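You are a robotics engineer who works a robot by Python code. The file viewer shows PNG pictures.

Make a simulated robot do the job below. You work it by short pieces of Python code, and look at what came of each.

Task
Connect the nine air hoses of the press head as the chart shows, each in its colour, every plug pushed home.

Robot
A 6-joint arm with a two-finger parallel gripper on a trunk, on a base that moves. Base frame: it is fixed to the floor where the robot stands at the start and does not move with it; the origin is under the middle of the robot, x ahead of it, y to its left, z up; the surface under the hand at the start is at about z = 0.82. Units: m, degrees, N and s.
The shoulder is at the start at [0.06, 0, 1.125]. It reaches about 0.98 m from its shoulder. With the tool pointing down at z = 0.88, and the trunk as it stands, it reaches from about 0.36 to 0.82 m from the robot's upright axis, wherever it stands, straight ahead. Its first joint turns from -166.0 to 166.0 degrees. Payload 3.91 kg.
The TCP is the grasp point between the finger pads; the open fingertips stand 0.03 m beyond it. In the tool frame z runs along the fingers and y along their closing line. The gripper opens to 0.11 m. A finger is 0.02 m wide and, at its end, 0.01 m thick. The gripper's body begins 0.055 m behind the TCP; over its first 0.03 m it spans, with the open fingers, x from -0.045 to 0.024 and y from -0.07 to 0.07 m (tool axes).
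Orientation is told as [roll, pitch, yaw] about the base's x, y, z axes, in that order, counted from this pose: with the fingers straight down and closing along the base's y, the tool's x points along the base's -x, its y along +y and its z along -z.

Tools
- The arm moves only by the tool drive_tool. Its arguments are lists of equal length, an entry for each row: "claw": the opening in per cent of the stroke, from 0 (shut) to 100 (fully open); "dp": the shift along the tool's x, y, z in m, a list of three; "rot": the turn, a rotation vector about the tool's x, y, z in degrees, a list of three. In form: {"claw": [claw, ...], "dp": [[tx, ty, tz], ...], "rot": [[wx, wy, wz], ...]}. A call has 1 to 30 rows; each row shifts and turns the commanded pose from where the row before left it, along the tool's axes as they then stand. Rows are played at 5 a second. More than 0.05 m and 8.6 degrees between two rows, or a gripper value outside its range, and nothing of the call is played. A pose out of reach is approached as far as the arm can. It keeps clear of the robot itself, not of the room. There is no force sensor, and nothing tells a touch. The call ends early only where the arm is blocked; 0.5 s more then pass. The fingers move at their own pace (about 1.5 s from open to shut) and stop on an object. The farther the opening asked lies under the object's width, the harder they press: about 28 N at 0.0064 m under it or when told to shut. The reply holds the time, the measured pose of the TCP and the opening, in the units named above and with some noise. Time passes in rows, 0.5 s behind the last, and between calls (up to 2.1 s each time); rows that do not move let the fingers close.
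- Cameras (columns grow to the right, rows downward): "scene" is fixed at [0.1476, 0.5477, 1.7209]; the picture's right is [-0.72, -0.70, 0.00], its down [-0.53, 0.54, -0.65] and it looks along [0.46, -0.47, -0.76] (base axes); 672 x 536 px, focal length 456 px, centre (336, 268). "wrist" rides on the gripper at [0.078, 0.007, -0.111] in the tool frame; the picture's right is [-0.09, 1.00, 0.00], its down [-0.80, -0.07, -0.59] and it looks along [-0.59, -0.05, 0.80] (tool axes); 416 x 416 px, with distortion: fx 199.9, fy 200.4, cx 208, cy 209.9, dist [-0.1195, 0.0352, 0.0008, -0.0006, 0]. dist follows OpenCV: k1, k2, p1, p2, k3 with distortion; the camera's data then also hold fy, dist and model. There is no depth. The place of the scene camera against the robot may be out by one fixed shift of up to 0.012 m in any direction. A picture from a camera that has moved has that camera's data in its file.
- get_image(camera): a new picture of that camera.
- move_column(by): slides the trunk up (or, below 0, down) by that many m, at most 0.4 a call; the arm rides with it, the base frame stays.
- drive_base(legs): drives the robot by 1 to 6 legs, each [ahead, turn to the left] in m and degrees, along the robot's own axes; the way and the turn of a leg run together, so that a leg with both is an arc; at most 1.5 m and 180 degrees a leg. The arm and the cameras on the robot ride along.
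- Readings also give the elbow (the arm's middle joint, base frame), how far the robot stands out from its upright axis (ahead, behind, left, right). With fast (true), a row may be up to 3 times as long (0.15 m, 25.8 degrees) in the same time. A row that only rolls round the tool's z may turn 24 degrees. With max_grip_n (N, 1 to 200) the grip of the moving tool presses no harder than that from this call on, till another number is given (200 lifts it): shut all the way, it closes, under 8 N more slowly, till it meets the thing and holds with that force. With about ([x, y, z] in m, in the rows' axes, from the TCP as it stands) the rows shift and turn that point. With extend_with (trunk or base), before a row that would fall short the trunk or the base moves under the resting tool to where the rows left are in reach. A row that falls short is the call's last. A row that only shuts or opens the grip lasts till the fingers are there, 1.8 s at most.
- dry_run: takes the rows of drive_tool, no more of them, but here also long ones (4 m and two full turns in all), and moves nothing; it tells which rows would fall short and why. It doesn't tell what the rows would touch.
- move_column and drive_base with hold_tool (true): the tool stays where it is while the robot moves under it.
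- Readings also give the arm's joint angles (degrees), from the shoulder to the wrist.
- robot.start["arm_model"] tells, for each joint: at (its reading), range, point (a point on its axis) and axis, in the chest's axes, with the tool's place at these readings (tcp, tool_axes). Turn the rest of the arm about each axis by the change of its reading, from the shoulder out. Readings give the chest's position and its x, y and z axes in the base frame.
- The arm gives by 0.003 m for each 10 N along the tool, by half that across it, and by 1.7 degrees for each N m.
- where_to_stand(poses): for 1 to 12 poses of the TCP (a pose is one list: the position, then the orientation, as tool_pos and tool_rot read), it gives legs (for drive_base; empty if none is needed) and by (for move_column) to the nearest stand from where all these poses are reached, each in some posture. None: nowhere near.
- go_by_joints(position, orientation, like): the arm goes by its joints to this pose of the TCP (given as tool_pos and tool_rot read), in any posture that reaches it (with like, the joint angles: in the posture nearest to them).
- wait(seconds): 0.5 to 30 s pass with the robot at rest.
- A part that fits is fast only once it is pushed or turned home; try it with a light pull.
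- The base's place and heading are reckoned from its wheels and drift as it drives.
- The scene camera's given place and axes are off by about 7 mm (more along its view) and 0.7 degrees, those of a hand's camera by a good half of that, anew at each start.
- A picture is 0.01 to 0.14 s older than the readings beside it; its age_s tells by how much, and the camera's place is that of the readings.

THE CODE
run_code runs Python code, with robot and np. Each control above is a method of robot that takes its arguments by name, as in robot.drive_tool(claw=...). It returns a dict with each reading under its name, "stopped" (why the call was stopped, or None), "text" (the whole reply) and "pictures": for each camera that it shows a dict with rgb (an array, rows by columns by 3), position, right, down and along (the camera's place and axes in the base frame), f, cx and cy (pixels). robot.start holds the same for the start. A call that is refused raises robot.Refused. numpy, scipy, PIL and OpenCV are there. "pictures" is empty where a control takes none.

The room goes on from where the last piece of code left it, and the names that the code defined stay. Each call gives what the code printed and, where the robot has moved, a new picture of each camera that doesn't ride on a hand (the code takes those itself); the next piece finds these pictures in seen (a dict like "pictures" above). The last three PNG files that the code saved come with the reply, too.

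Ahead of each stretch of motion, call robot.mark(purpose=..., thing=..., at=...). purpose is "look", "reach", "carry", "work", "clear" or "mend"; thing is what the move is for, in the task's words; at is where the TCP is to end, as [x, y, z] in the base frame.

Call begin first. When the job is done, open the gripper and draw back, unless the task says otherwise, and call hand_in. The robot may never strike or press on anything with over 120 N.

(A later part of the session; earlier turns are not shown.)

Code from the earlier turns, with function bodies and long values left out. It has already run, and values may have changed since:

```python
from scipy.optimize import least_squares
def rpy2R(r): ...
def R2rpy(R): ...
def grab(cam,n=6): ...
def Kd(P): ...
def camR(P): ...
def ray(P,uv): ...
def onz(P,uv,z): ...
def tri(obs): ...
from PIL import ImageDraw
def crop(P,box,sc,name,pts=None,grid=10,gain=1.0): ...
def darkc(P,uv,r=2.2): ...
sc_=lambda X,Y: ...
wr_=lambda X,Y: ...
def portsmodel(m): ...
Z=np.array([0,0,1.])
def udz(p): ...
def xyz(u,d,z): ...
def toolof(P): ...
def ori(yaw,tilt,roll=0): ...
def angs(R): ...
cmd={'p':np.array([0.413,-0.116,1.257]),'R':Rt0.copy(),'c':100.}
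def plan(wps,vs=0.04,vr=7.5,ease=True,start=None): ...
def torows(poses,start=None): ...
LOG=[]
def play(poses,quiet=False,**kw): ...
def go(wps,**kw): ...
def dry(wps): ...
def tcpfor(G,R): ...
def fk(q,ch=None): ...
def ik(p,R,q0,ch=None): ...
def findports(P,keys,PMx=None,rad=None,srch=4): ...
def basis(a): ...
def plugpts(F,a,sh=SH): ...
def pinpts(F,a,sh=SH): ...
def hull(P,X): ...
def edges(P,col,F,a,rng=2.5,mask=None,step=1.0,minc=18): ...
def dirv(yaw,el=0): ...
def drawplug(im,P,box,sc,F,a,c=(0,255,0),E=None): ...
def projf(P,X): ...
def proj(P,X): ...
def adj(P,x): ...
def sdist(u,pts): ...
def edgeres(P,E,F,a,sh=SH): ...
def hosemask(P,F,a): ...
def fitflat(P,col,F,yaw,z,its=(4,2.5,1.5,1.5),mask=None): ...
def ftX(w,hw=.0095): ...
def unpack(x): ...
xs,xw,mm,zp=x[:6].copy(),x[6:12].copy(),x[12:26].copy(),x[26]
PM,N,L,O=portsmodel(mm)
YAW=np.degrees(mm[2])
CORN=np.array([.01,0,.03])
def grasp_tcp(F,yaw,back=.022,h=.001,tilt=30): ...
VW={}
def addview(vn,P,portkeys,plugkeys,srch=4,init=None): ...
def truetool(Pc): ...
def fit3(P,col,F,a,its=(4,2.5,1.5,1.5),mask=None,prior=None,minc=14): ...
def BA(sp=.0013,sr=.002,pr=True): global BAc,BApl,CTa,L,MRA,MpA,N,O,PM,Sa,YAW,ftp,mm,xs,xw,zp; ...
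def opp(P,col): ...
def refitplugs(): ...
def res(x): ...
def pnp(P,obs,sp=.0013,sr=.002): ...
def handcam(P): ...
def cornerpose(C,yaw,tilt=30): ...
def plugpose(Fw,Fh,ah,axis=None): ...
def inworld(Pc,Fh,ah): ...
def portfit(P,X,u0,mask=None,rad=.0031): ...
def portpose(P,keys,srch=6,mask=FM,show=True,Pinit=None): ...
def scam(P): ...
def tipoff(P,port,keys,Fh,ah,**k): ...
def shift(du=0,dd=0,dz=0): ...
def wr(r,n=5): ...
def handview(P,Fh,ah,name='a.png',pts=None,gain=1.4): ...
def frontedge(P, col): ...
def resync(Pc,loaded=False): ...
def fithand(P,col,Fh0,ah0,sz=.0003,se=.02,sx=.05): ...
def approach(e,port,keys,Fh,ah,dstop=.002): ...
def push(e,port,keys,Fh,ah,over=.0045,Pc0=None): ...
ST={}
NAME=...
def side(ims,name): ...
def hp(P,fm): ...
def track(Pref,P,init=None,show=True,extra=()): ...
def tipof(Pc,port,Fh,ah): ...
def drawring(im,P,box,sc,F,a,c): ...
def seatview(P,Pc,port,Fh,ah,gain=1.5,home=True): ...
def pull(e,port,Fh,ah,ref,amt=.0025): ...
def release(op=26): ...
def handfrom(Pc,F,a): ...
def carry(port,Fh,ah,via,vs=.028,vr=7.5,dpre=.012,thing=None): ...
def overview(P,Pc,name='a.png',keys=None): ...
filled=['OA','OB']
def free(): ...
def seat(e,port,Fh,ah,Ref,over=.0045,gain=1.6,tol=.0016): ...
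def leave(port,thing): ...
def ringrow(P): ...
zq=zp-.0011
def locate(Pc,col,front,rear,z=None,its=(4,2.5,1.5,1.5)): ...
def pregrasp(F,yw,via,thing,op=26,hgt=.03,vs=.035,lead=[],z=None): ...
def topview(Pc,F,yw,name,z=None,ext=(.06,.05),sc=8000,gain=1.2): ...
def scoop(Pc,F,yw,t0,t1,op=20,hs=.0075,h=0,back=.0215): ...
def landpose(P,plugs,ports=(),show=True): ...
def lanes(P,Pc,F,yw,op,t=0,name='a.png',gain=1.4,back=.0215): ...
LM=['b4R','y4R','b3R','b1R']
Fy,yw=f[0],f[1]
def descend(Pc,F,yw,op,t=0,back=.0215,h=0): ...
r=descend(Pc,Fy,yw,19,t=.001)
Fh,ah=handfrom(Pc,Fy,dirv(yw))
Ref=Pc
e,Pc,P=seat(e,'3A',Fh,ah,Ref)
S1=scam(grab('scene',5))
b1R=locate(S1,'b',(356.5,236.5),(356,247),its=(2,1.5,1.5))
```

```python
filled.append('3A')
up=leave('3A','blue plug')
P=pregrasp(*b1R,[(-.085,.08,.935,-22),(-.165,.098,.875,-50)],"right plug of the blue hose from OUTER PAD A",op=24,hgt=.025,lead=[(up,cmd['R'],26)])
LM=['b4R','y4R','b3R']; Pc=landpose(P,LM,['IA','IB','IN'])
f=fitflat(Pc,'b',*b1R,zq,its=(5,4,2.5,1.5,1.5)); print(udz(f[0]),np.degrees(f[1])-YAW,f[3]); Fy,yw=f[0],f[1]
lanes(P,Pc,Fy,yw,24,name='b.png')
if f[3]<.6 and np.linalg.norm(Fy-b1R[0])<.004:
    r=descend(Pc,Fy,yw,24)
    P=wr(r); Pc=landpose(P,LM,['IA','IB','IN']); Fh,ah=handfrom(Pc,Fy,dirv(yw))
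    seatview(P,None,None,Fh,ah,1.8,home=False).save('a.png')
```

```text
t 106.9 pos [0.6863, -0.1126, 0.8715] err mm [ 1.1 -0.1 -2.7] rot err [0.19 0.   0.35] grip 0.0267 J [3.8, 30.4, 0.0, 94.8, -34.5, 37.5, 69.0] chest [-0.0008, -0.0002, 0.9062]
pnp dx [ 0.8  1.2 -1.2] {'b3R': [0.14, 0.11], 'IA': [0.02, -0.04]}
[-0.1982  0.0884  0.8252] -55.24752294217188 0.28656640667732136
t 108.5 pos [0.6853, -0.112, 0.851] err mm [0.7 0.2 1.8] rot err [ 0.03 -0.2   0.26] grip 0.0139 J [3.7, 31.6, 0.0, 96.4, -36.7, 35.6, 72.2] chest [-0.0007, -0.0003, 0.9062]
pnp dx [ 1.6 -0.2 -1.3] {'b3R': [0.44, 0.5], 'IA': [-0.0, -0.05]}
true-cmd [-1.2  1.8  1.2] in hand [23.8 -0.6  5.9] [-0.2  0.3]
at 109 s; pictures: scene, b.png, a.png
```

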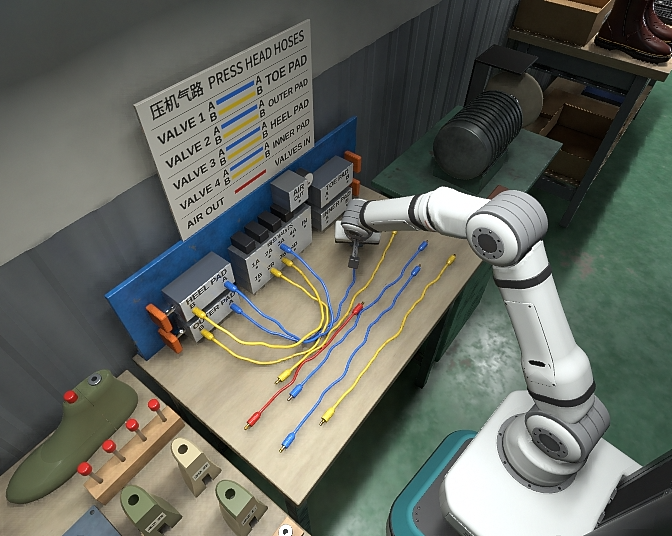

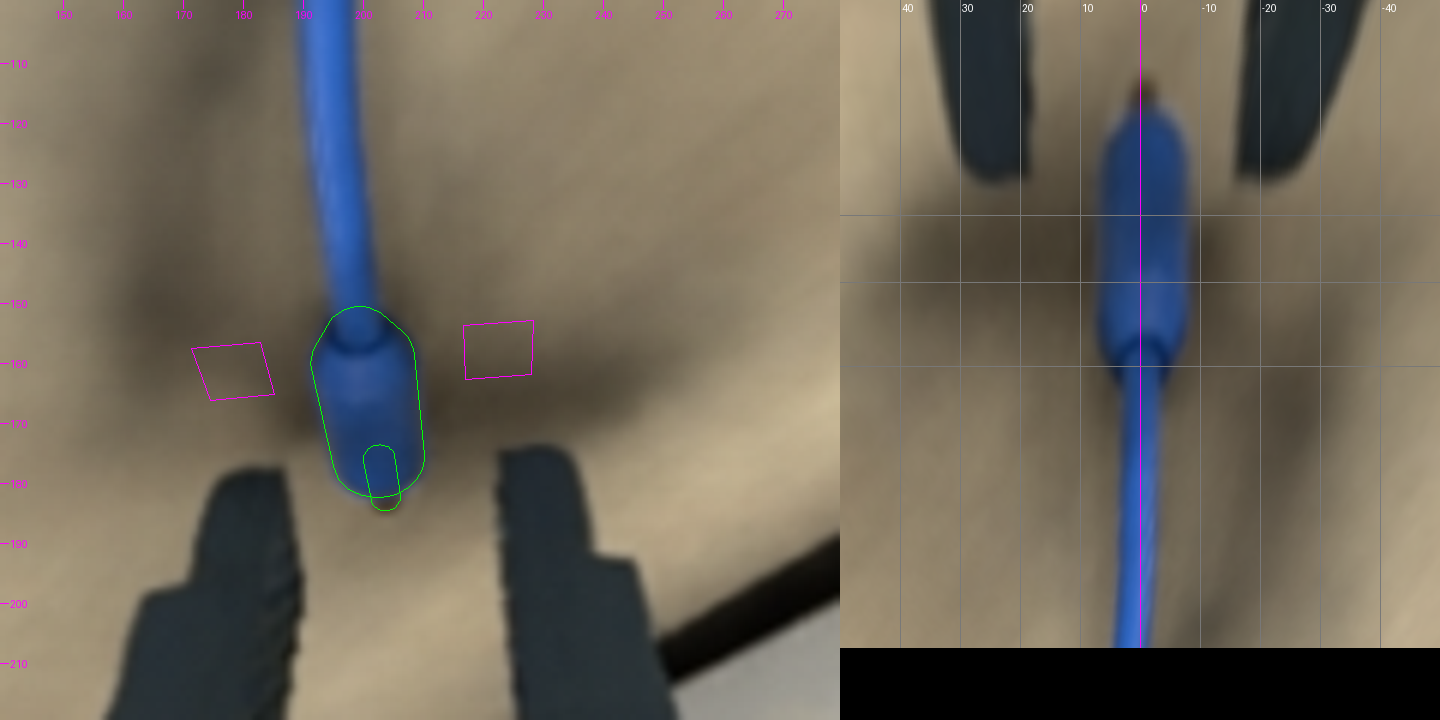

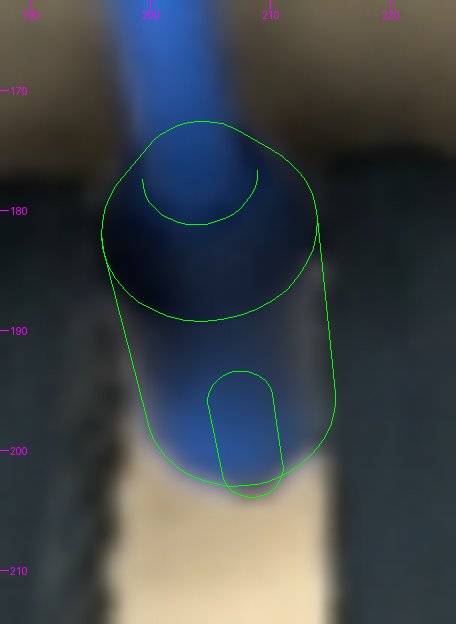

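```python
cmd['p']=truetool(Pc)[0]
P=carry('2A',Fh,ah,[(-.172,.10,.87,-48),(-.09,.095,.932,-20),(.015,.08,.938,-3),(.043,.064,.915,0)],thing="blue hose plug")
e,Pc=tipoff(P,'2A',free(),Fh,ah); Ref=Pc
overview(P,Pc); seatview(P,Pc,'2A',Fh,ah,1.5,home=False).save('b.png')
```

```text
t 111.8 pos [0.7123, 0.1078, 0.9344] err mm [ 3.8 -3.3  3.3] rot err [-0.02  0.08  0.43] grip 0.0139 J [-9.9, 26.4, 0.0, 90.8, -2.5, 33.1, 5.3] chest [-0.0009, -0.0003, 0.9062]
pnp dx [-0.1 -0.8  0.2] {'1A': [-0.07, 0.02], '1B': [0.01, -0.01], '2A': [0.11, -0.06], '4A': [-0.06, 0.05], '4B': [-0.01, -0.02], 'IN': [-0.04, -0.0], 'IA': [0.05, 0.03]}
tip-port u,d,z mm [-2.65 11.1   2.86] axis [-0.1  0.1]
at 112 s; pictures: scene, a.png, b.png
```

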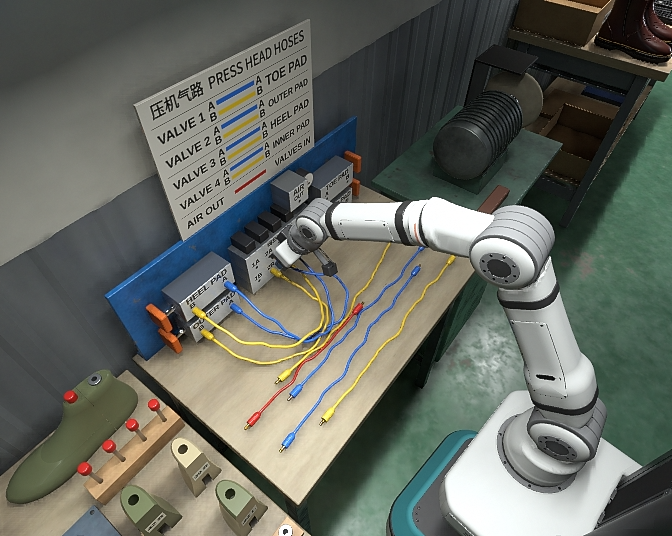

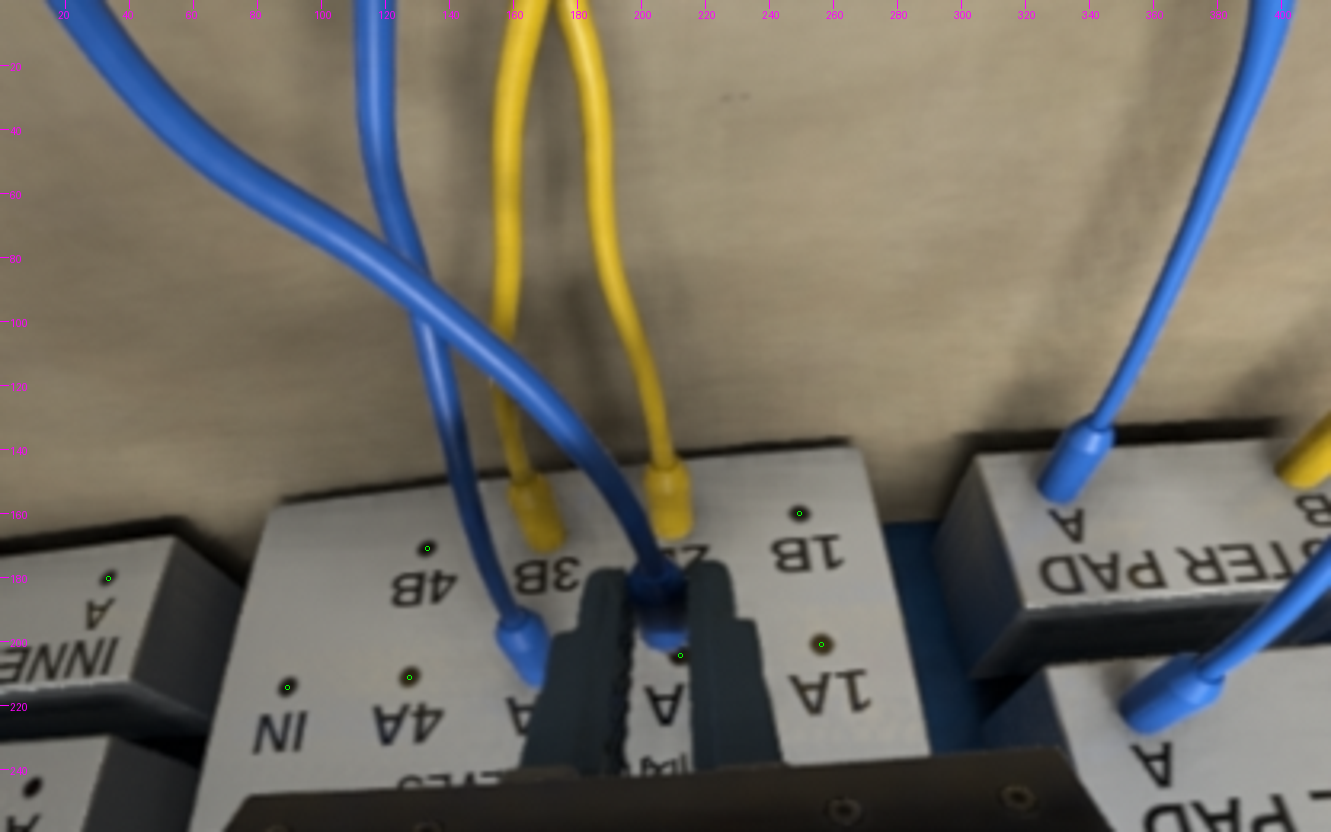

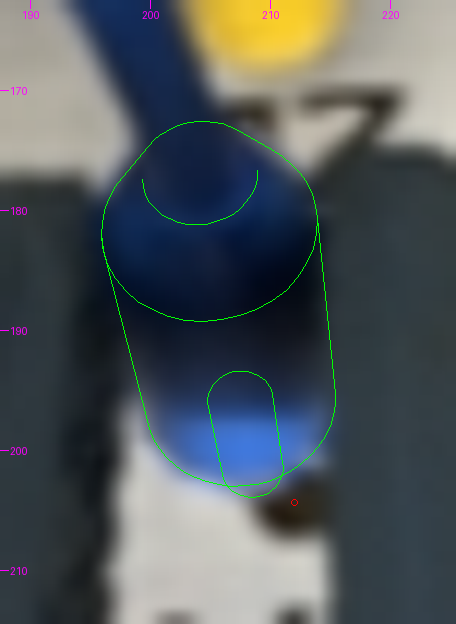

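```python
e,Pc=tipoff(P,'2A',[k for k in free() if k!='2A'],Fh,ah); Ref=Pc
e,Pc,P=seat(e,'2A',Fh,ah,Ref)
S1=scam(grab('scene',5)); crop(S1,(180,190,440,440),4.5,'b.png')
```

```text
pnp dx [-0.1 -0.9  0.2] {'1A': [-0.02, -0.01], '1B': [0.03, -0.02], '4A': [-0.03, 0.03], '4B': [0.01, -0.03], 'IN': [-0.02, -0.01], 'IA': [0.03, 0.04]}
tip-port u,d,z mm [-2.7  11.1   2.88] axis [-0.  0.]
tip-port u,d,z mm [ 0.56  2.27 -0.89] axis [-0.1  0. ]
tip-port u,d,z mm [ 0.12 -9.73  0.06] axis [ 0.  -0.5]
pushed: commanded d -17.5 measured -9.7 grip 0.0139 chest [-0.0012, 0.0002, 0.906]
at 114 s; pictures: scene, a.png, b.png
```

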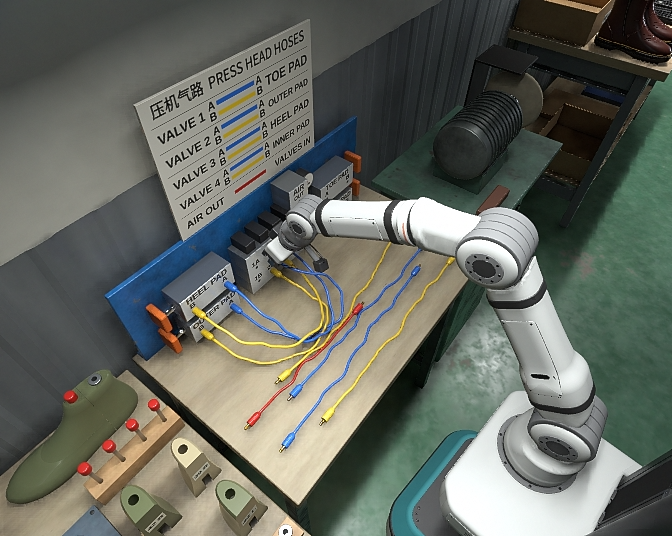

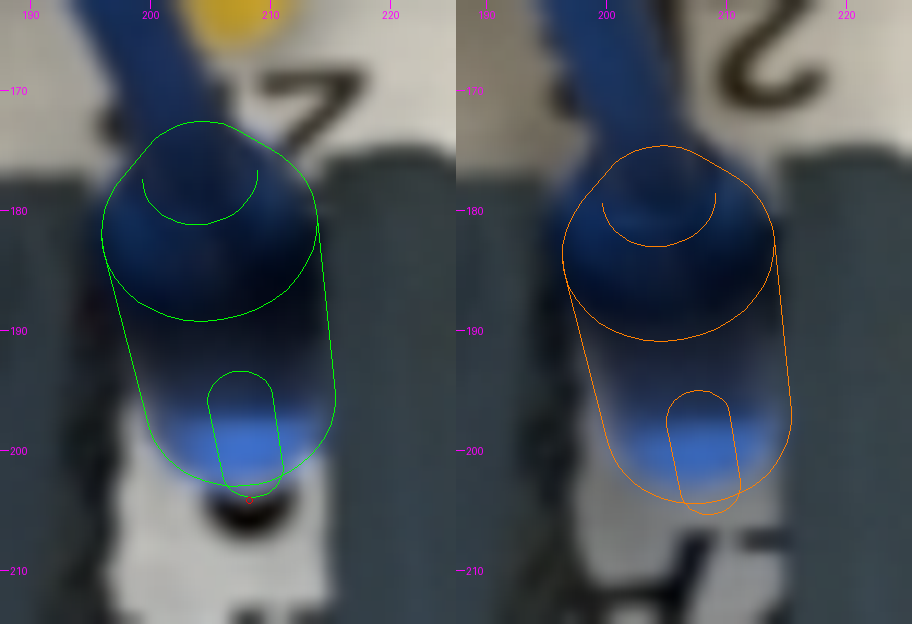

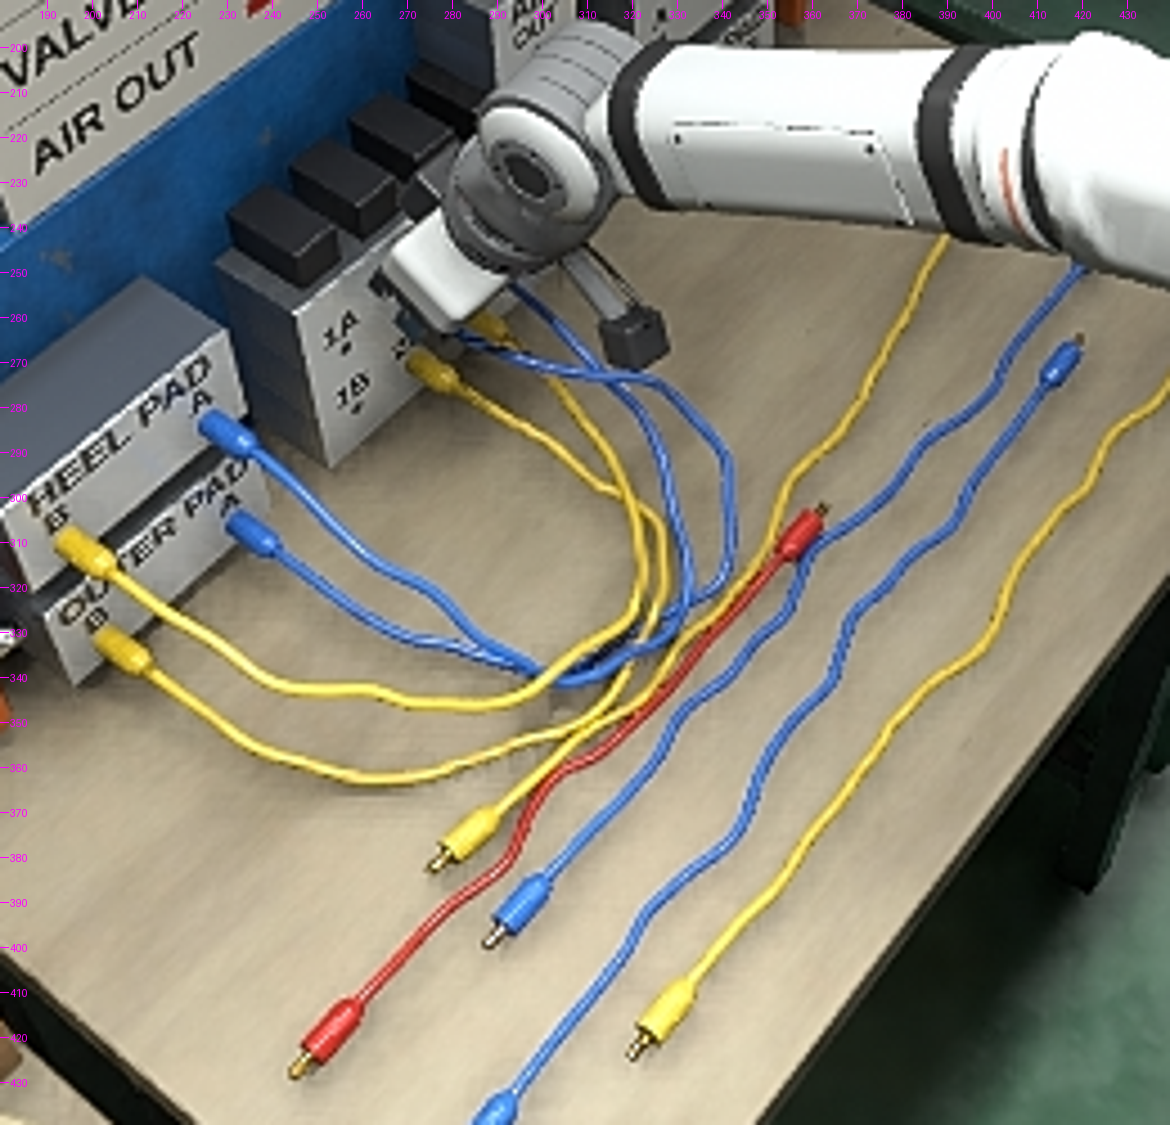

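```python
ks=[k for k in free() if k!='2A']
e1,Pc1=tipoff(P,'2A',ks,Fh,ah); print(LOG[-1][1]['text']); print(cmd['p'],toolof(P)[0],angs(toolof(P)[1]),angs(cmd['R']),ST['off'])
Pc2=track(Ref,P); tipof(Pc2,'2A',Fh,ah)
overview(P,Pc1)
```

```text
pnp dx [ 0.2 -0.7 -0.9] {'1A': [-0.02, 0.02], '1B': [0.03, -0.03], '4A': [-0.06, 0.04], '4B': [0.02, -0.08], 'IN': [0.01, -0.01], 'IA': [0.03, 0.06]}
tip-port u,d,z mm [ 0.14 -9.76  0.05] axis [ 0.  -0.5]
time_s: 113.9
tool_pos: [0.7319, 0.1135, 0.931]
tool_rot: [0.5, -29.2, 6.3]
grip_width: 0.0139
joint angles: [-10.0, 29.9, 0.0, 85.4, -2.3, 35.6, 5.1]
elbow: [0.2865, 0.041, 1.2347]
joints allow a turn about the tool's z of: [160.0, -170.0]
trunk travel left (down, up): [-0.33, 0.28]
robot x, y, heading: [-0.0006, 0.0008, 0.0]
stands out: [0.756, 0.26, 0.263, 0.263]
chest position: [-0.0012, 0.0002, 0.906]
chest axes: [[1.0, 0.0, 0.0013], [0.0, 1.0, 0.0001], [-0.0013, -0.0001, 1.0]]
[0.7364 0.1165 0.9291] [0.7302 0.114  0.9325] [ 6.461  29.2247  0.4645] [ 6.5639 29.7233  0.    ] [ 0.0014 -0.0022  0.002 ]
track dx [ 0.1 -0.7 -0.9] rms 0.019 {'1A': 1233, '1B': 1720, '2A': 163, '2B': 112, '3A': 311, '3B': 359, '4A': 1720, '4B': 1424, 'IN': 1720, 'OA': 937, 'OB': 132, 'HA': 97, 'IA': 1410}
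tip-port u,d,z mm [ 0.12 -9.73  0.06] axis [ 0.  -0.5]
at 114 s; pictures: a.png
```

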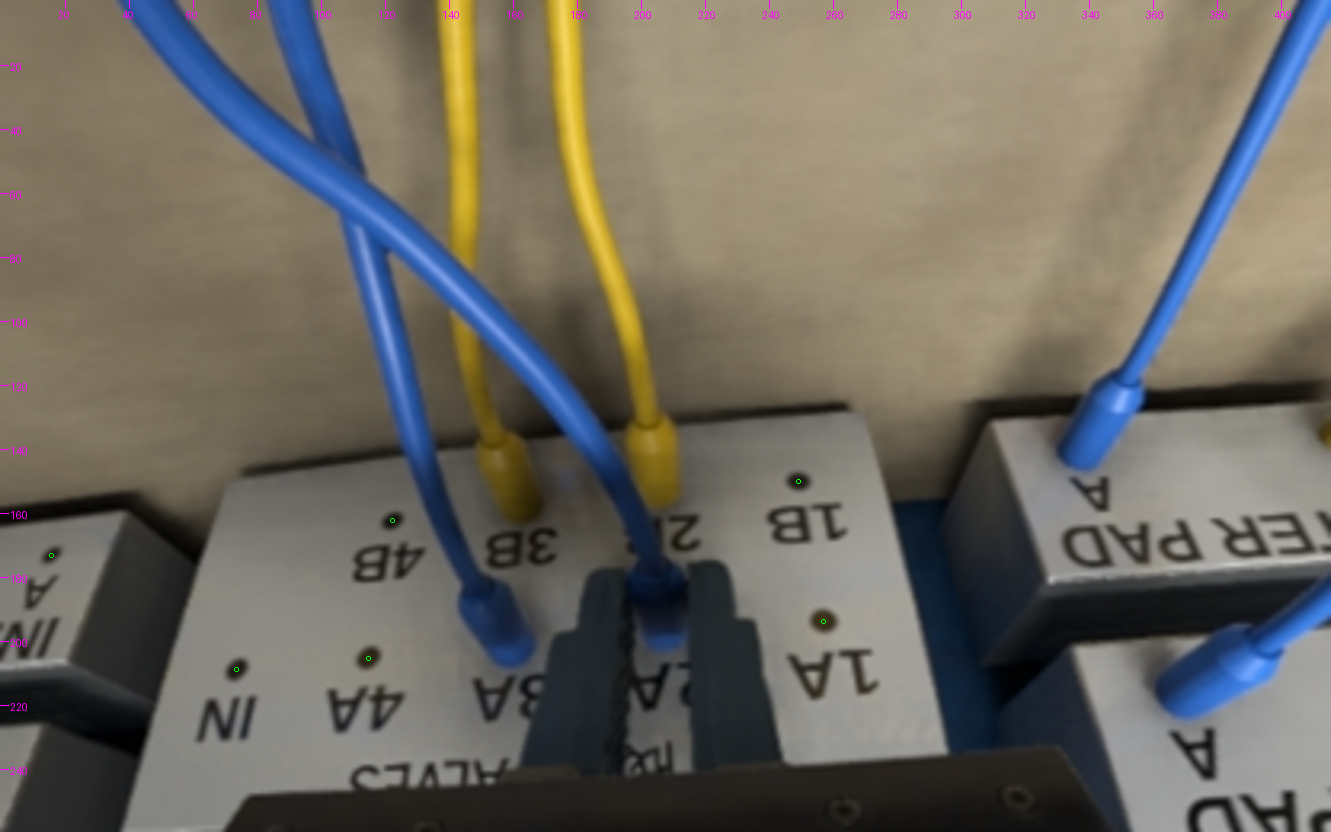

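```python
r=robot.wait(seconds=.5); print(r['time_s'],r['tool_pos'],r['tool_rot'],r['chest position']); P=wr(r); Pc=track(Ref,P); e=tipof(Pc,'2A',Fh,ah)
seatview(P,Pc,'2A',Fh,ah,1.6).save('a.png')
print([(l[1]['time_s']) for l in LOG[-14:]])
```

```text
114.4 [0.7319, 0.1135, 0.931] [0.4, -29.2, 6.3] [-0.0011, 0.0002, 0.906]
track dx [ 0.1 -0.7 -0.9] rms 0.019 {'1A': 1233, '1B': 1720, '2A': 162, '2B': 112, '3A': 311, '3B': 359, '4A': 1720, '4B': 1425, 'IN': 1720, 'OA': 937, 'OB': 129, 'HA': 97, 'IA': 1421}
tip-port u,d,z mm [ 0.12 -9.75  0.06] axis [-0.  -0.5]
[92.3, 92.9, 96.0, 97.5, 100.6, 101.5, 102.8, 103.4, 104.3, 106.9, 108.5, 111.8, 112.6, 113.9]
at 114 s; pictures: scene, a.png
```

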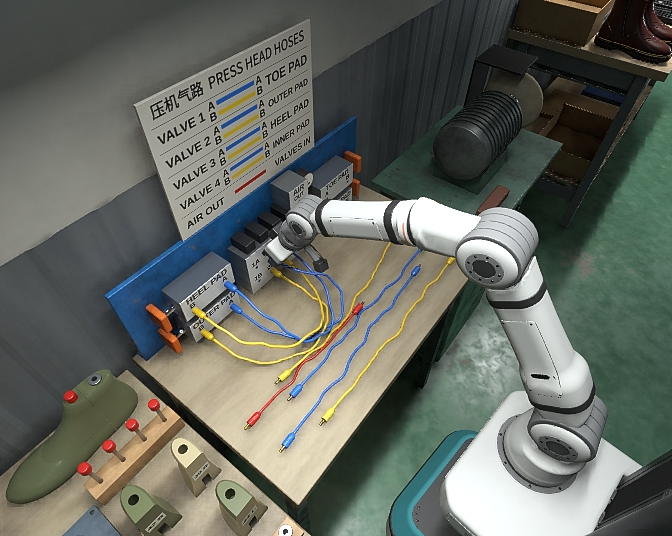

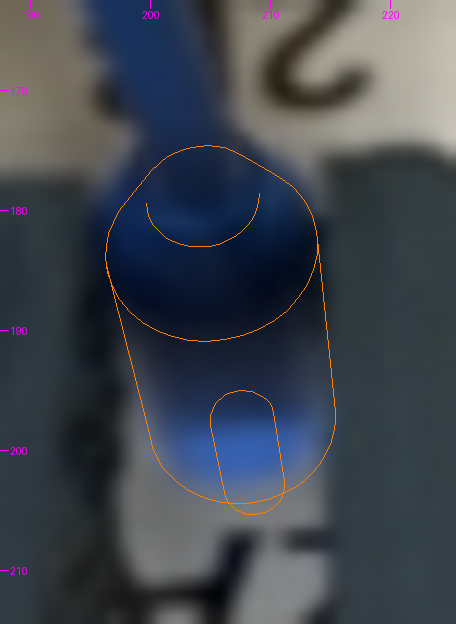

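```python
r=play([(shift(.0006,.001,.0007),cmd['R'],0),(shift(.001,0,.0014),cmd['R'],0),(shift(.001,0,.0014),cmd['R'],0)]); P=wr(r); Pc=track(Ref,P); e=tipof(Pc,'2A',Fh,ah)
seatview(P,Pc,'2A',Fh,ah,1.6).save('a.png')
```

```text
t 115.1 pos [0.7343, 0.1147, 0.9319] err mm [-2.  -2.8  1.4] rot err [-0.17 -0.52  0.35] grip 0.0139 J [-10.0, 30.1, 0.0, 85.0, -2.6, 35.8, 5.5] chest [-0.0003, 0.0012, 0.9056]
track dx [ 0.2 -0.3 -0.5] rms 0.02 {'1A': 1233, '1B': 1720, '2A': 137, '2B': 112, '3A': 311, '3B': 353, '4A': 1518, '4B': 1400, 'IN': 1720, 'OA': 931, 'OB': 110, 'HA': 97, 'IA': 1326}
tip-port u,d,z mm [  0.13 -12.11   0.05] axis [-0.2 -0.6]
at 115 s; pictures: scene, a.png
```

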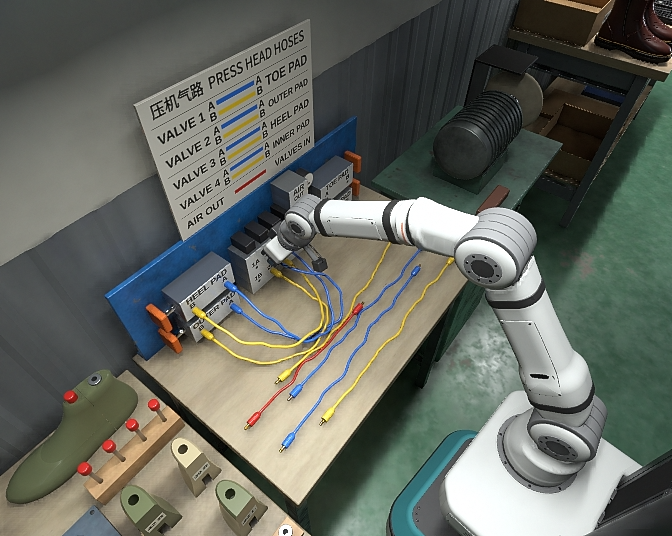

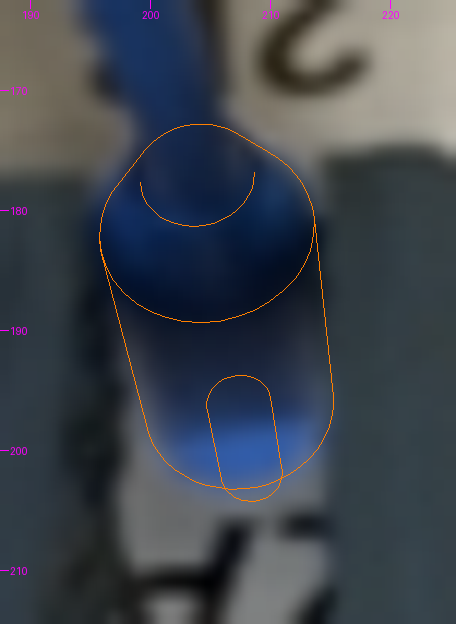

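```python
r=play([(shift(.0004,-.0012,.0004),cmd['R'],0)]*2); P=wr(r); Pc=track(Ref,P,show=False); e=tipof(Pc,'2A',Fh,ah); ims=[seatview(P,Pc,'2A',Fh,ah,1.6)]
e,Pc,P=pull(e,'2A',Fh,ah,Ref,amt=.003); ims.append(seatview(P,Pc,'2A',Fh,ah,1.6)); side(ims,'a.png')
```

```text
t 115.5 pos [0.7366, 0.1135, 0.9318] err mm [-0.9 -4.5  0.9] rot err [-0.17 -0.62  0.35] grip 0.0139 J [-10.1, 30.3, 0.0, 84.6, -2.6, 36.1, 5.6] chest [-0.0003, 0.0011, 0.9055]
tip-port u,d,z mm [  0.14 -12.95   0.03] axis [-0.2 -0.6]
track dx [-0.1 -0.4  0.6] rms 0.021 {'1A': 1231, '1B': 1720, '2A': 136, '2B': 112, '3A': 310, '3B': 359, '4A': 1445, '4B': 1377, 'IN': 1720, 'OA': 937, 'OB': 90, 'HA': 97, 'IA': 1253}
tip-port u,d,z mm [  0.15 -12.8    0.16] axis [-0.2  0.4]
pulled: commanded d -9.9 measured -12.8 grip 0.0139 chest [0.0011, -0.0002, 0.9063]
at 116 s; pictures: scene, a.png
```

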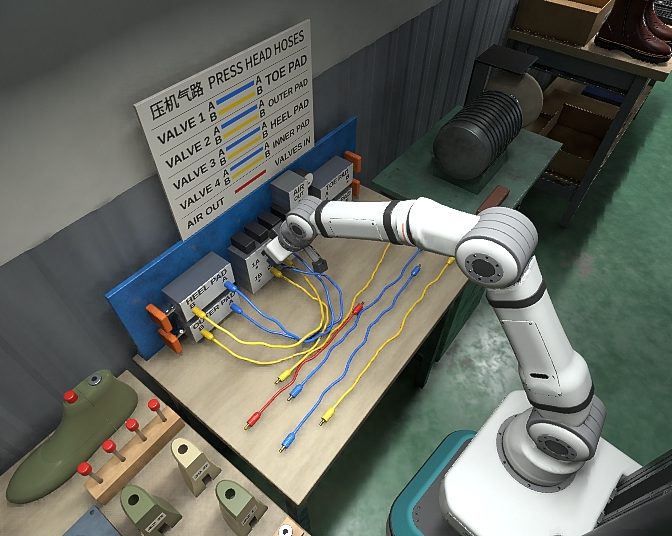

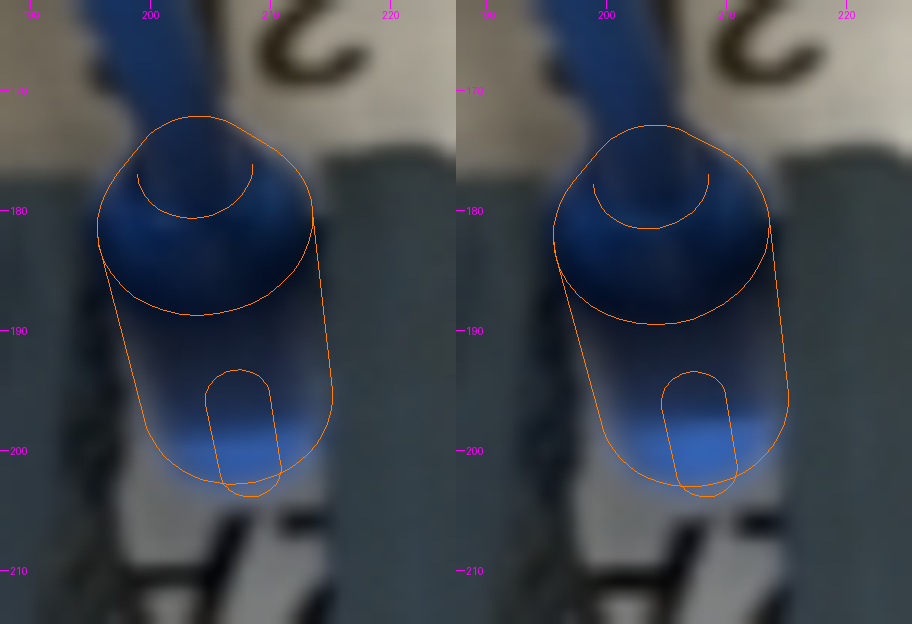

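```python
r=play([(shift(-.0008,-.004,.0005),cmd['R'],0),(shift(-.0008,-.008,.0005),cmd['R'],0),(shift(-.0008,-.010,.0005),cmd['R'],0)]); P=wr(r); Pc=track(Ref,P,show=False); e=tipof(Pc,'2A',Fh,ah)
print('commanded',(ST['e0'][1]-(cmd['p']-ST['p0'])@N)*1e3)
seatview(P,Pc,'2A',Fh,ah,1.6).save('a.png')
```

```text
t 117.2 pos [0.736, 0.1145, 0.9309] err mm [-2.8 -2.8 -0.5] rot err [-0.17 -0.82  0.35] grip 0.0139 J [-10.1, 30.3, 0.0, 84.4, -2.6, 36.4, 5.5] chest [-0.0016, -0.0006, 0.9062]
tip-port u,d,z mm [  0.15 -13.21   0.02] axis [-0.2 -0.8]
commanded -19.9492698238234
at 117 s; pictures: scene, a.png
```

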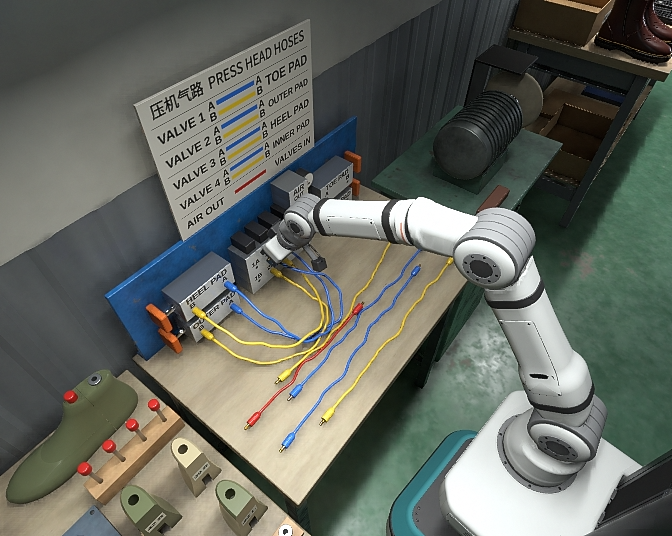

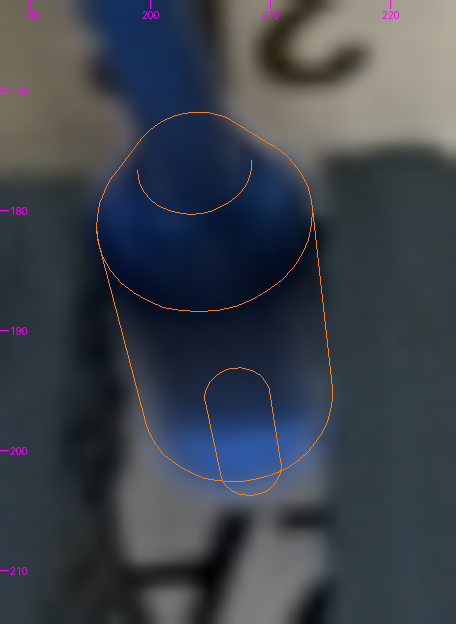

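```python
filled.append('2A')
def leave(port,thing,e,op=26):
    robot.mark(purpose="clear",thing=thing+" in "+NAME[port],at=[float(v) for v in shift(0,.015,.035)])
    dc=ST['e0'][1]-(cmd['p']-ST['p0'])@N; q=shift(0,e[1]-dc,0)
    r=play([(q,cmd['R'],op)]*2,quiet=True); cmd['p']=cmd['p']+ST['off']; return cmd['p']-cmd['R'][:,2]*.028+Z*.006
y2L=locate(S1,'y',(280,378.5),(289,370.5),its=(2,1.5,1.5))
up=leave('2A','blue plug',e)
P=pregrasp(*y2L,[(.10,.12,.955,35),(.17,.19,.90,80)],"left plug of the yellow hose beside the red one",op=19,hgt=.03,lead=[(up,cmd['R'],26)])
LM=['rL','b3L','b4L','y4L']; Pc=landpose(P,LM)
f=fitflat(Pc,'y',*y2L,zq,its=(5,4,2.5,1.5,1.5)); print(udz(f[0]),np.degrees(f[1])-YAW,f[3]); Fy,yw=f[0],f[1]
lanes(P,Pc,Fy,yw,19,name='b.png'); box=np.array([0,0,416,260]); im=crop(P,tuple(box),3.2,None,grid=20)
for k in ('OA','OB','HB'): drawplug(im,Pc,box,3.2,PM[k],N)
im.save('a.png'); S1=scam(grab('scene',10)); W30=P
```

```text
y [0.2447 0.2037 0.8252] yaw 81.6 res 0.32 31
t 121.3 pos [0.5376, 0.2684, 0.8796] err mm [0.6 2.5 0.4] rot err [ 0.11  0.3  -0.35] grip 0.0216 J [-19.0, 22.7, 0.0, 106.3, 40.4, 46.7, -96.7] chest [-0.0002, 0.0001, 0.9071]
pnp dx [ 0.9 -0.4 -0.9] {'b3L': [-0.44, -0.64], 'b4L': [0.06, 0.0], 'y4L': [-0.07, 0.18]}
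[0.2457 0.2052 0.8252] 82.71143105627819 0.5316790687238481
at 121 s; pictures: scene, b.png, a.png
```

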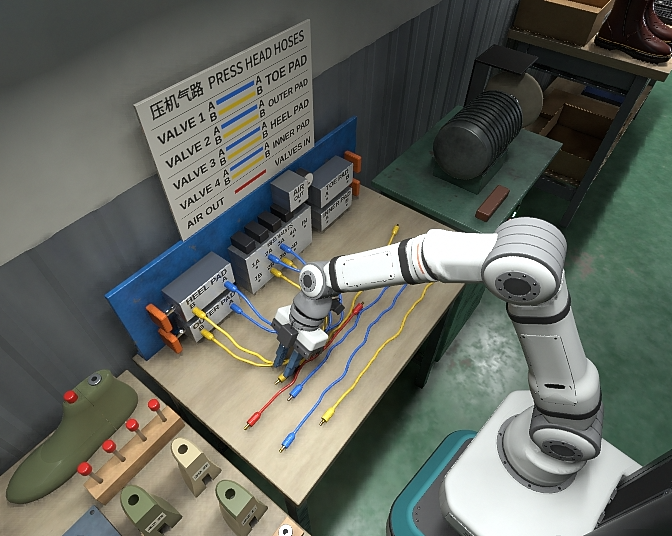

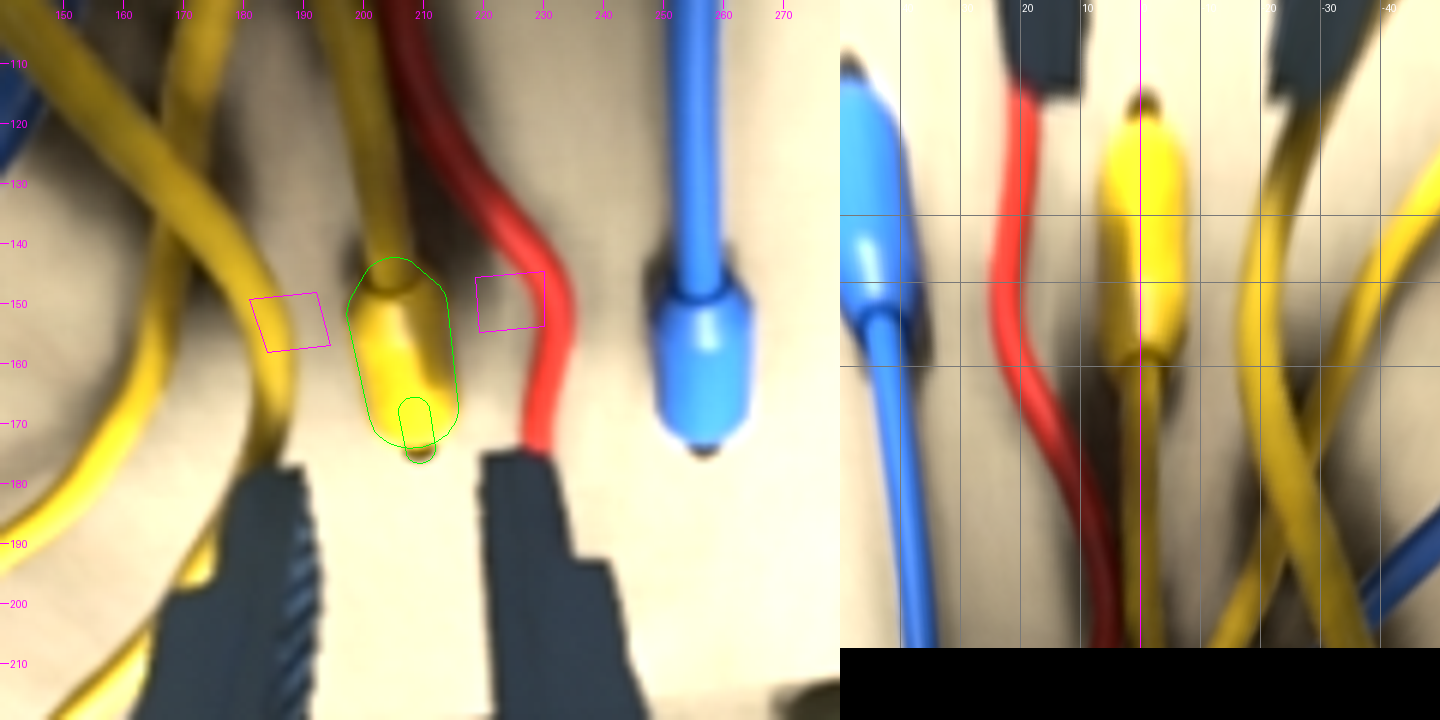

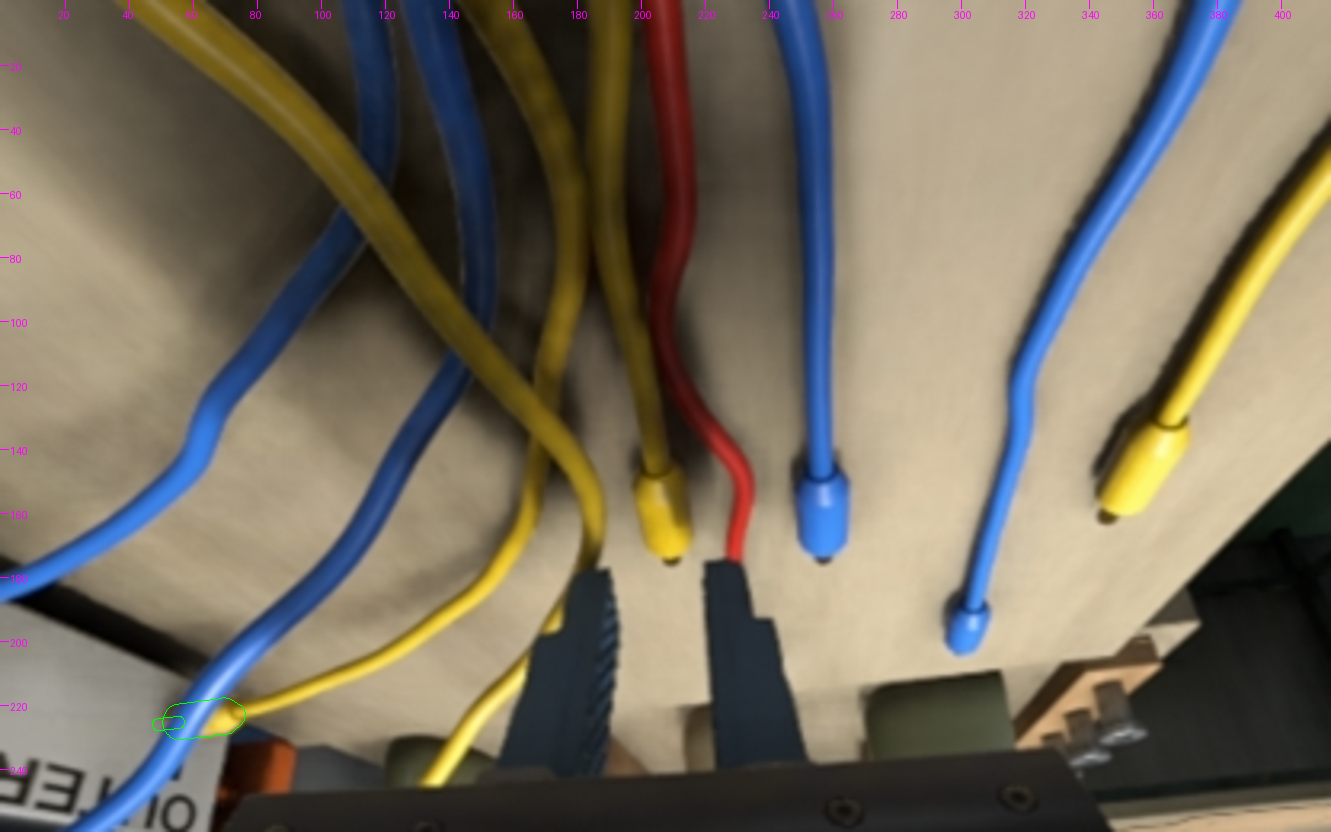

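```python
pt,Rt=truetool(Pc); cmd['p']=pt; g,R=grasp_tcp(Fy,yw,back=.0205,h=0); l=R[:,1]
r=play([(g+l*.007+Z*.027,R,16),(g+l*.009+Z*.020,R,16),(g+l*.009+Z*.0155,R,16),(g+l*.003+Z*.0155,R,16),(g-l*.0022+Z*.0145,R,16),(g-l*.003+Z*.009,R,16)])
def check(r,col,F,yw,LM,ports=(),name='a.png',gain=1.2):
    P=wr(r); Pc=landpose(P,LM,ports); pt,Rt=truetool(Pc)
    f=fitflat(Pc,col,F,yw,zq,its=(4,2.5,1.5,1.5)); F,yw=f[0],f[1]; a=dirv(yw); l=np.array([-a[1],a[0],0]); C=pt+Rt@CORN; print('plug',udz(F),'corner in plug frame mm',np.round([(C-F)@a*1e3,(C-F)@l*1e3,(C[2]-(zq-.007))*1e3],1),'dyaw',round(np.degrees(yw)-angs(Rt)[0],1))
    box=np.array([140,110,280,230]); im=crop(P,tuple(box),8,None,gain=gain); drawplug(im,Pc,box,8,F,a); w=r['grip_width']/2+.0007; d=ImageDraw.Draw(im)
    for sg in(1,-1):
        Q=np.array([C+Rt[:,1]*sg*y+a*s for y,s in((w,-.003),(w+.0095,-.003),(w+.0095,.008),(w,.008),(w,-.003))]); Q[:,2]=zq-.004; d.line([tuple(v) for v in (proj(Pc,Q)+.5-box[:2])*8],fill=(255,0,255))
    im.save(name); return P,Pc,F,yw
P,Pc,Fy,yw=check(r,'y',Fy,yw,LM)
```

```text
t 123.0 pos [0.5382, 0.2683, 0.858] err mm [-0.7  0.6 -0.2] rot err [ 0.07  0.3  -0.26] grip 0.0176 J [-19.1, 24.7, 0.0, 106.8, 41.9, 45.3, -99.7] chest [-0.0003, 0.0001, 0.9071]
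pnp dx [ 0.7 -0.5 -1.4] {'b3L': [-0.25, -0.82], 'b4L': [-0.04, -0.03], 'y4L': [-0.07, 0.12]}
plug [0.2465 0.2031 0.8252] corner in plug frame mm [-21.2  -1.2   9. ] dyaw -1.3
at 123 s; pictures: scene, a.png
```

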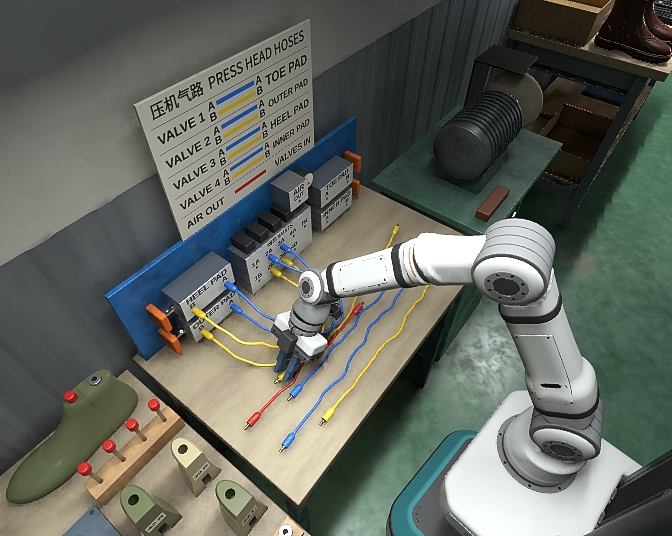

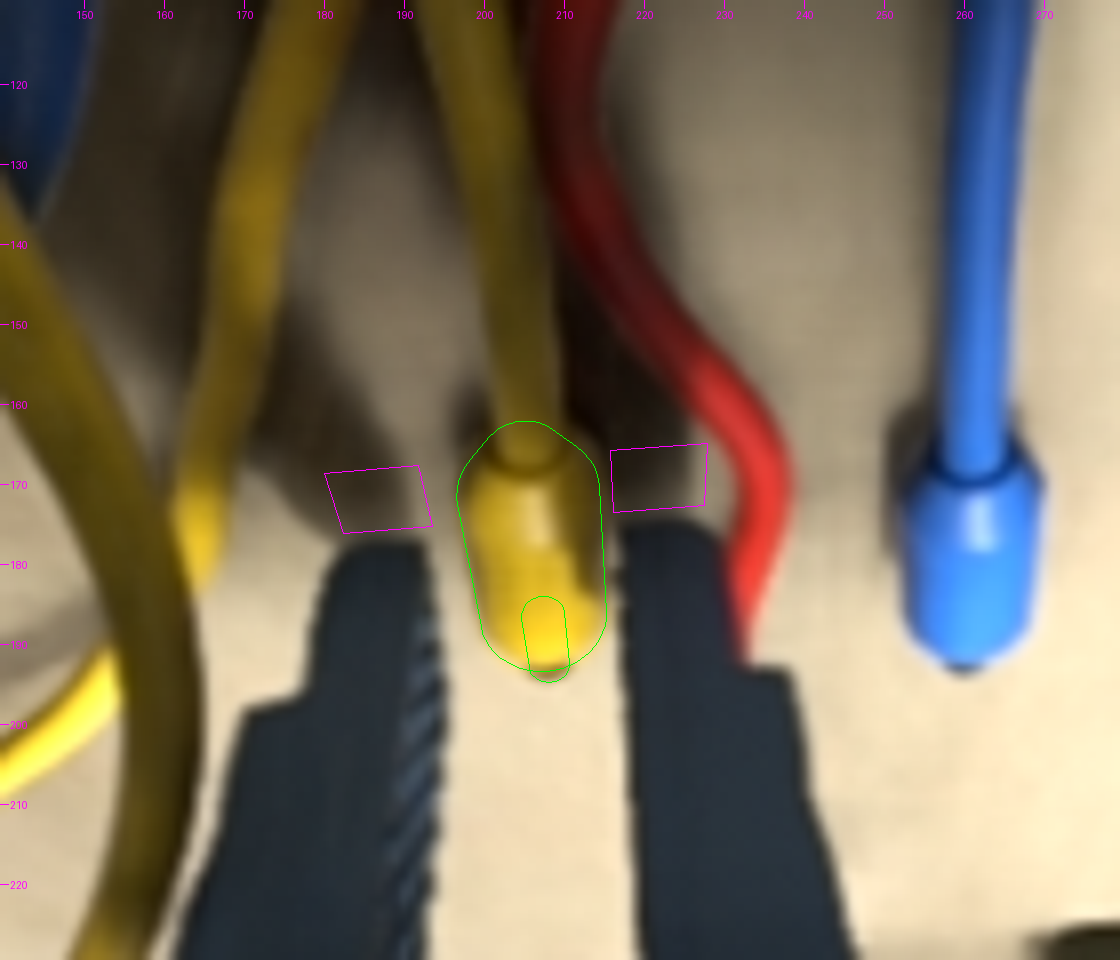

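```python
p=cmd['p']; R=cmd['R']
r=play([(p-Z*.005,R,16),(p-Z*.009,R,16),(p-Z*.009,R,0)])
P=wr(r); Pc=landpose(P,LM); Fh,ah=handfrom(Pc,Fy,dirv(yw))
seatview(P,None,None,Fh,ah,1.3,home=False).save('a.png')
# seated plugs as the scene camera sees them
COL={k:('r' if k in('IN','AIR') else 'b' if k[1]=='A' else 'y') for k in PM}
def seatfit(Pc,k,its=(2,1.5,1.5),mask=None):
    x=np.zeros(3)
    def FA(x): return PM[k]-N*x[0],dirv(mm[2]+x[1],x[2])
    for rg in its:
        F,a=FA(x); hm=hosemask(Pc,F,a); E=edges(Pc,COL[k],F,a,rg,(lambda p:hm(p) and (mask is None or mask(p))))
        if len(E)<8: return None
        o=least_squares(lambda y:np.r_[edgeres(Pc,E,*FA(y))-y[3],y[1:3]/.12,y[3]/.5],np.r_[x,0],x_scale=[.001,.05,.05,.3],loss='soft_l1',f_scale=.3); x=o.x[:3]
    return x[0]*1e3,np.degrees(x[1]),np.degrees(x[2]),np.std(o.fun[:-3]),len(E)
for k in filled: print(k,np.round(seatfit(S1,k),2))
im=crop(S1,(180,235,310,350),9,None); 
for k in filled: drawplug(im,S1,np.array([180,235,310,350]),9,PM[k],N)
im.save('b.png')
```

```text
t 124.5 pos [0.5385, 0.2662, 0.8523] err mm [-0.4 -1.5  3.1] rot err [ 0.07  0.3  -0.26] grip 0.0134 J [-18.9, 25.5, 0.0, 107.2, 42.6, 44.5, -100.8] chest [-0.0004, -0.0, 0.9071]
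pnp dx [ 1.5  0.4 -0.9] {'b3L': [-0.36, -0.73], 'b4L': [-0.11, -0.07], 'y4L': [-0.24, 0.44]}
true-cmd [ 0.  -1.2  0.8] in hand [22.5  1.1  6. ] [-1.3 -0.5]
OA [ 1.26 -0.4  -0.    0.13 27.  ]
OB [ 3.76  2.32 -2.01  0.39 30.  ]
HA [ 3.22  2.09 -1.68  0.47 29.  ]
HB [ 2.65  1.55 -1.68  0.52 31.  ]
2B [ 3.68  1.38 -1.11  0.35 26.  ]
3B [ 0.54  5.89 -1.52  0.27 26.  ]
3A [ 1.05 -0.7   0.35  0.15 26.  ]
2A [ 1.37  1.04 -0.82  0.16 27.  ]
at 125 s; pictures: scene, a.png, b.png
```

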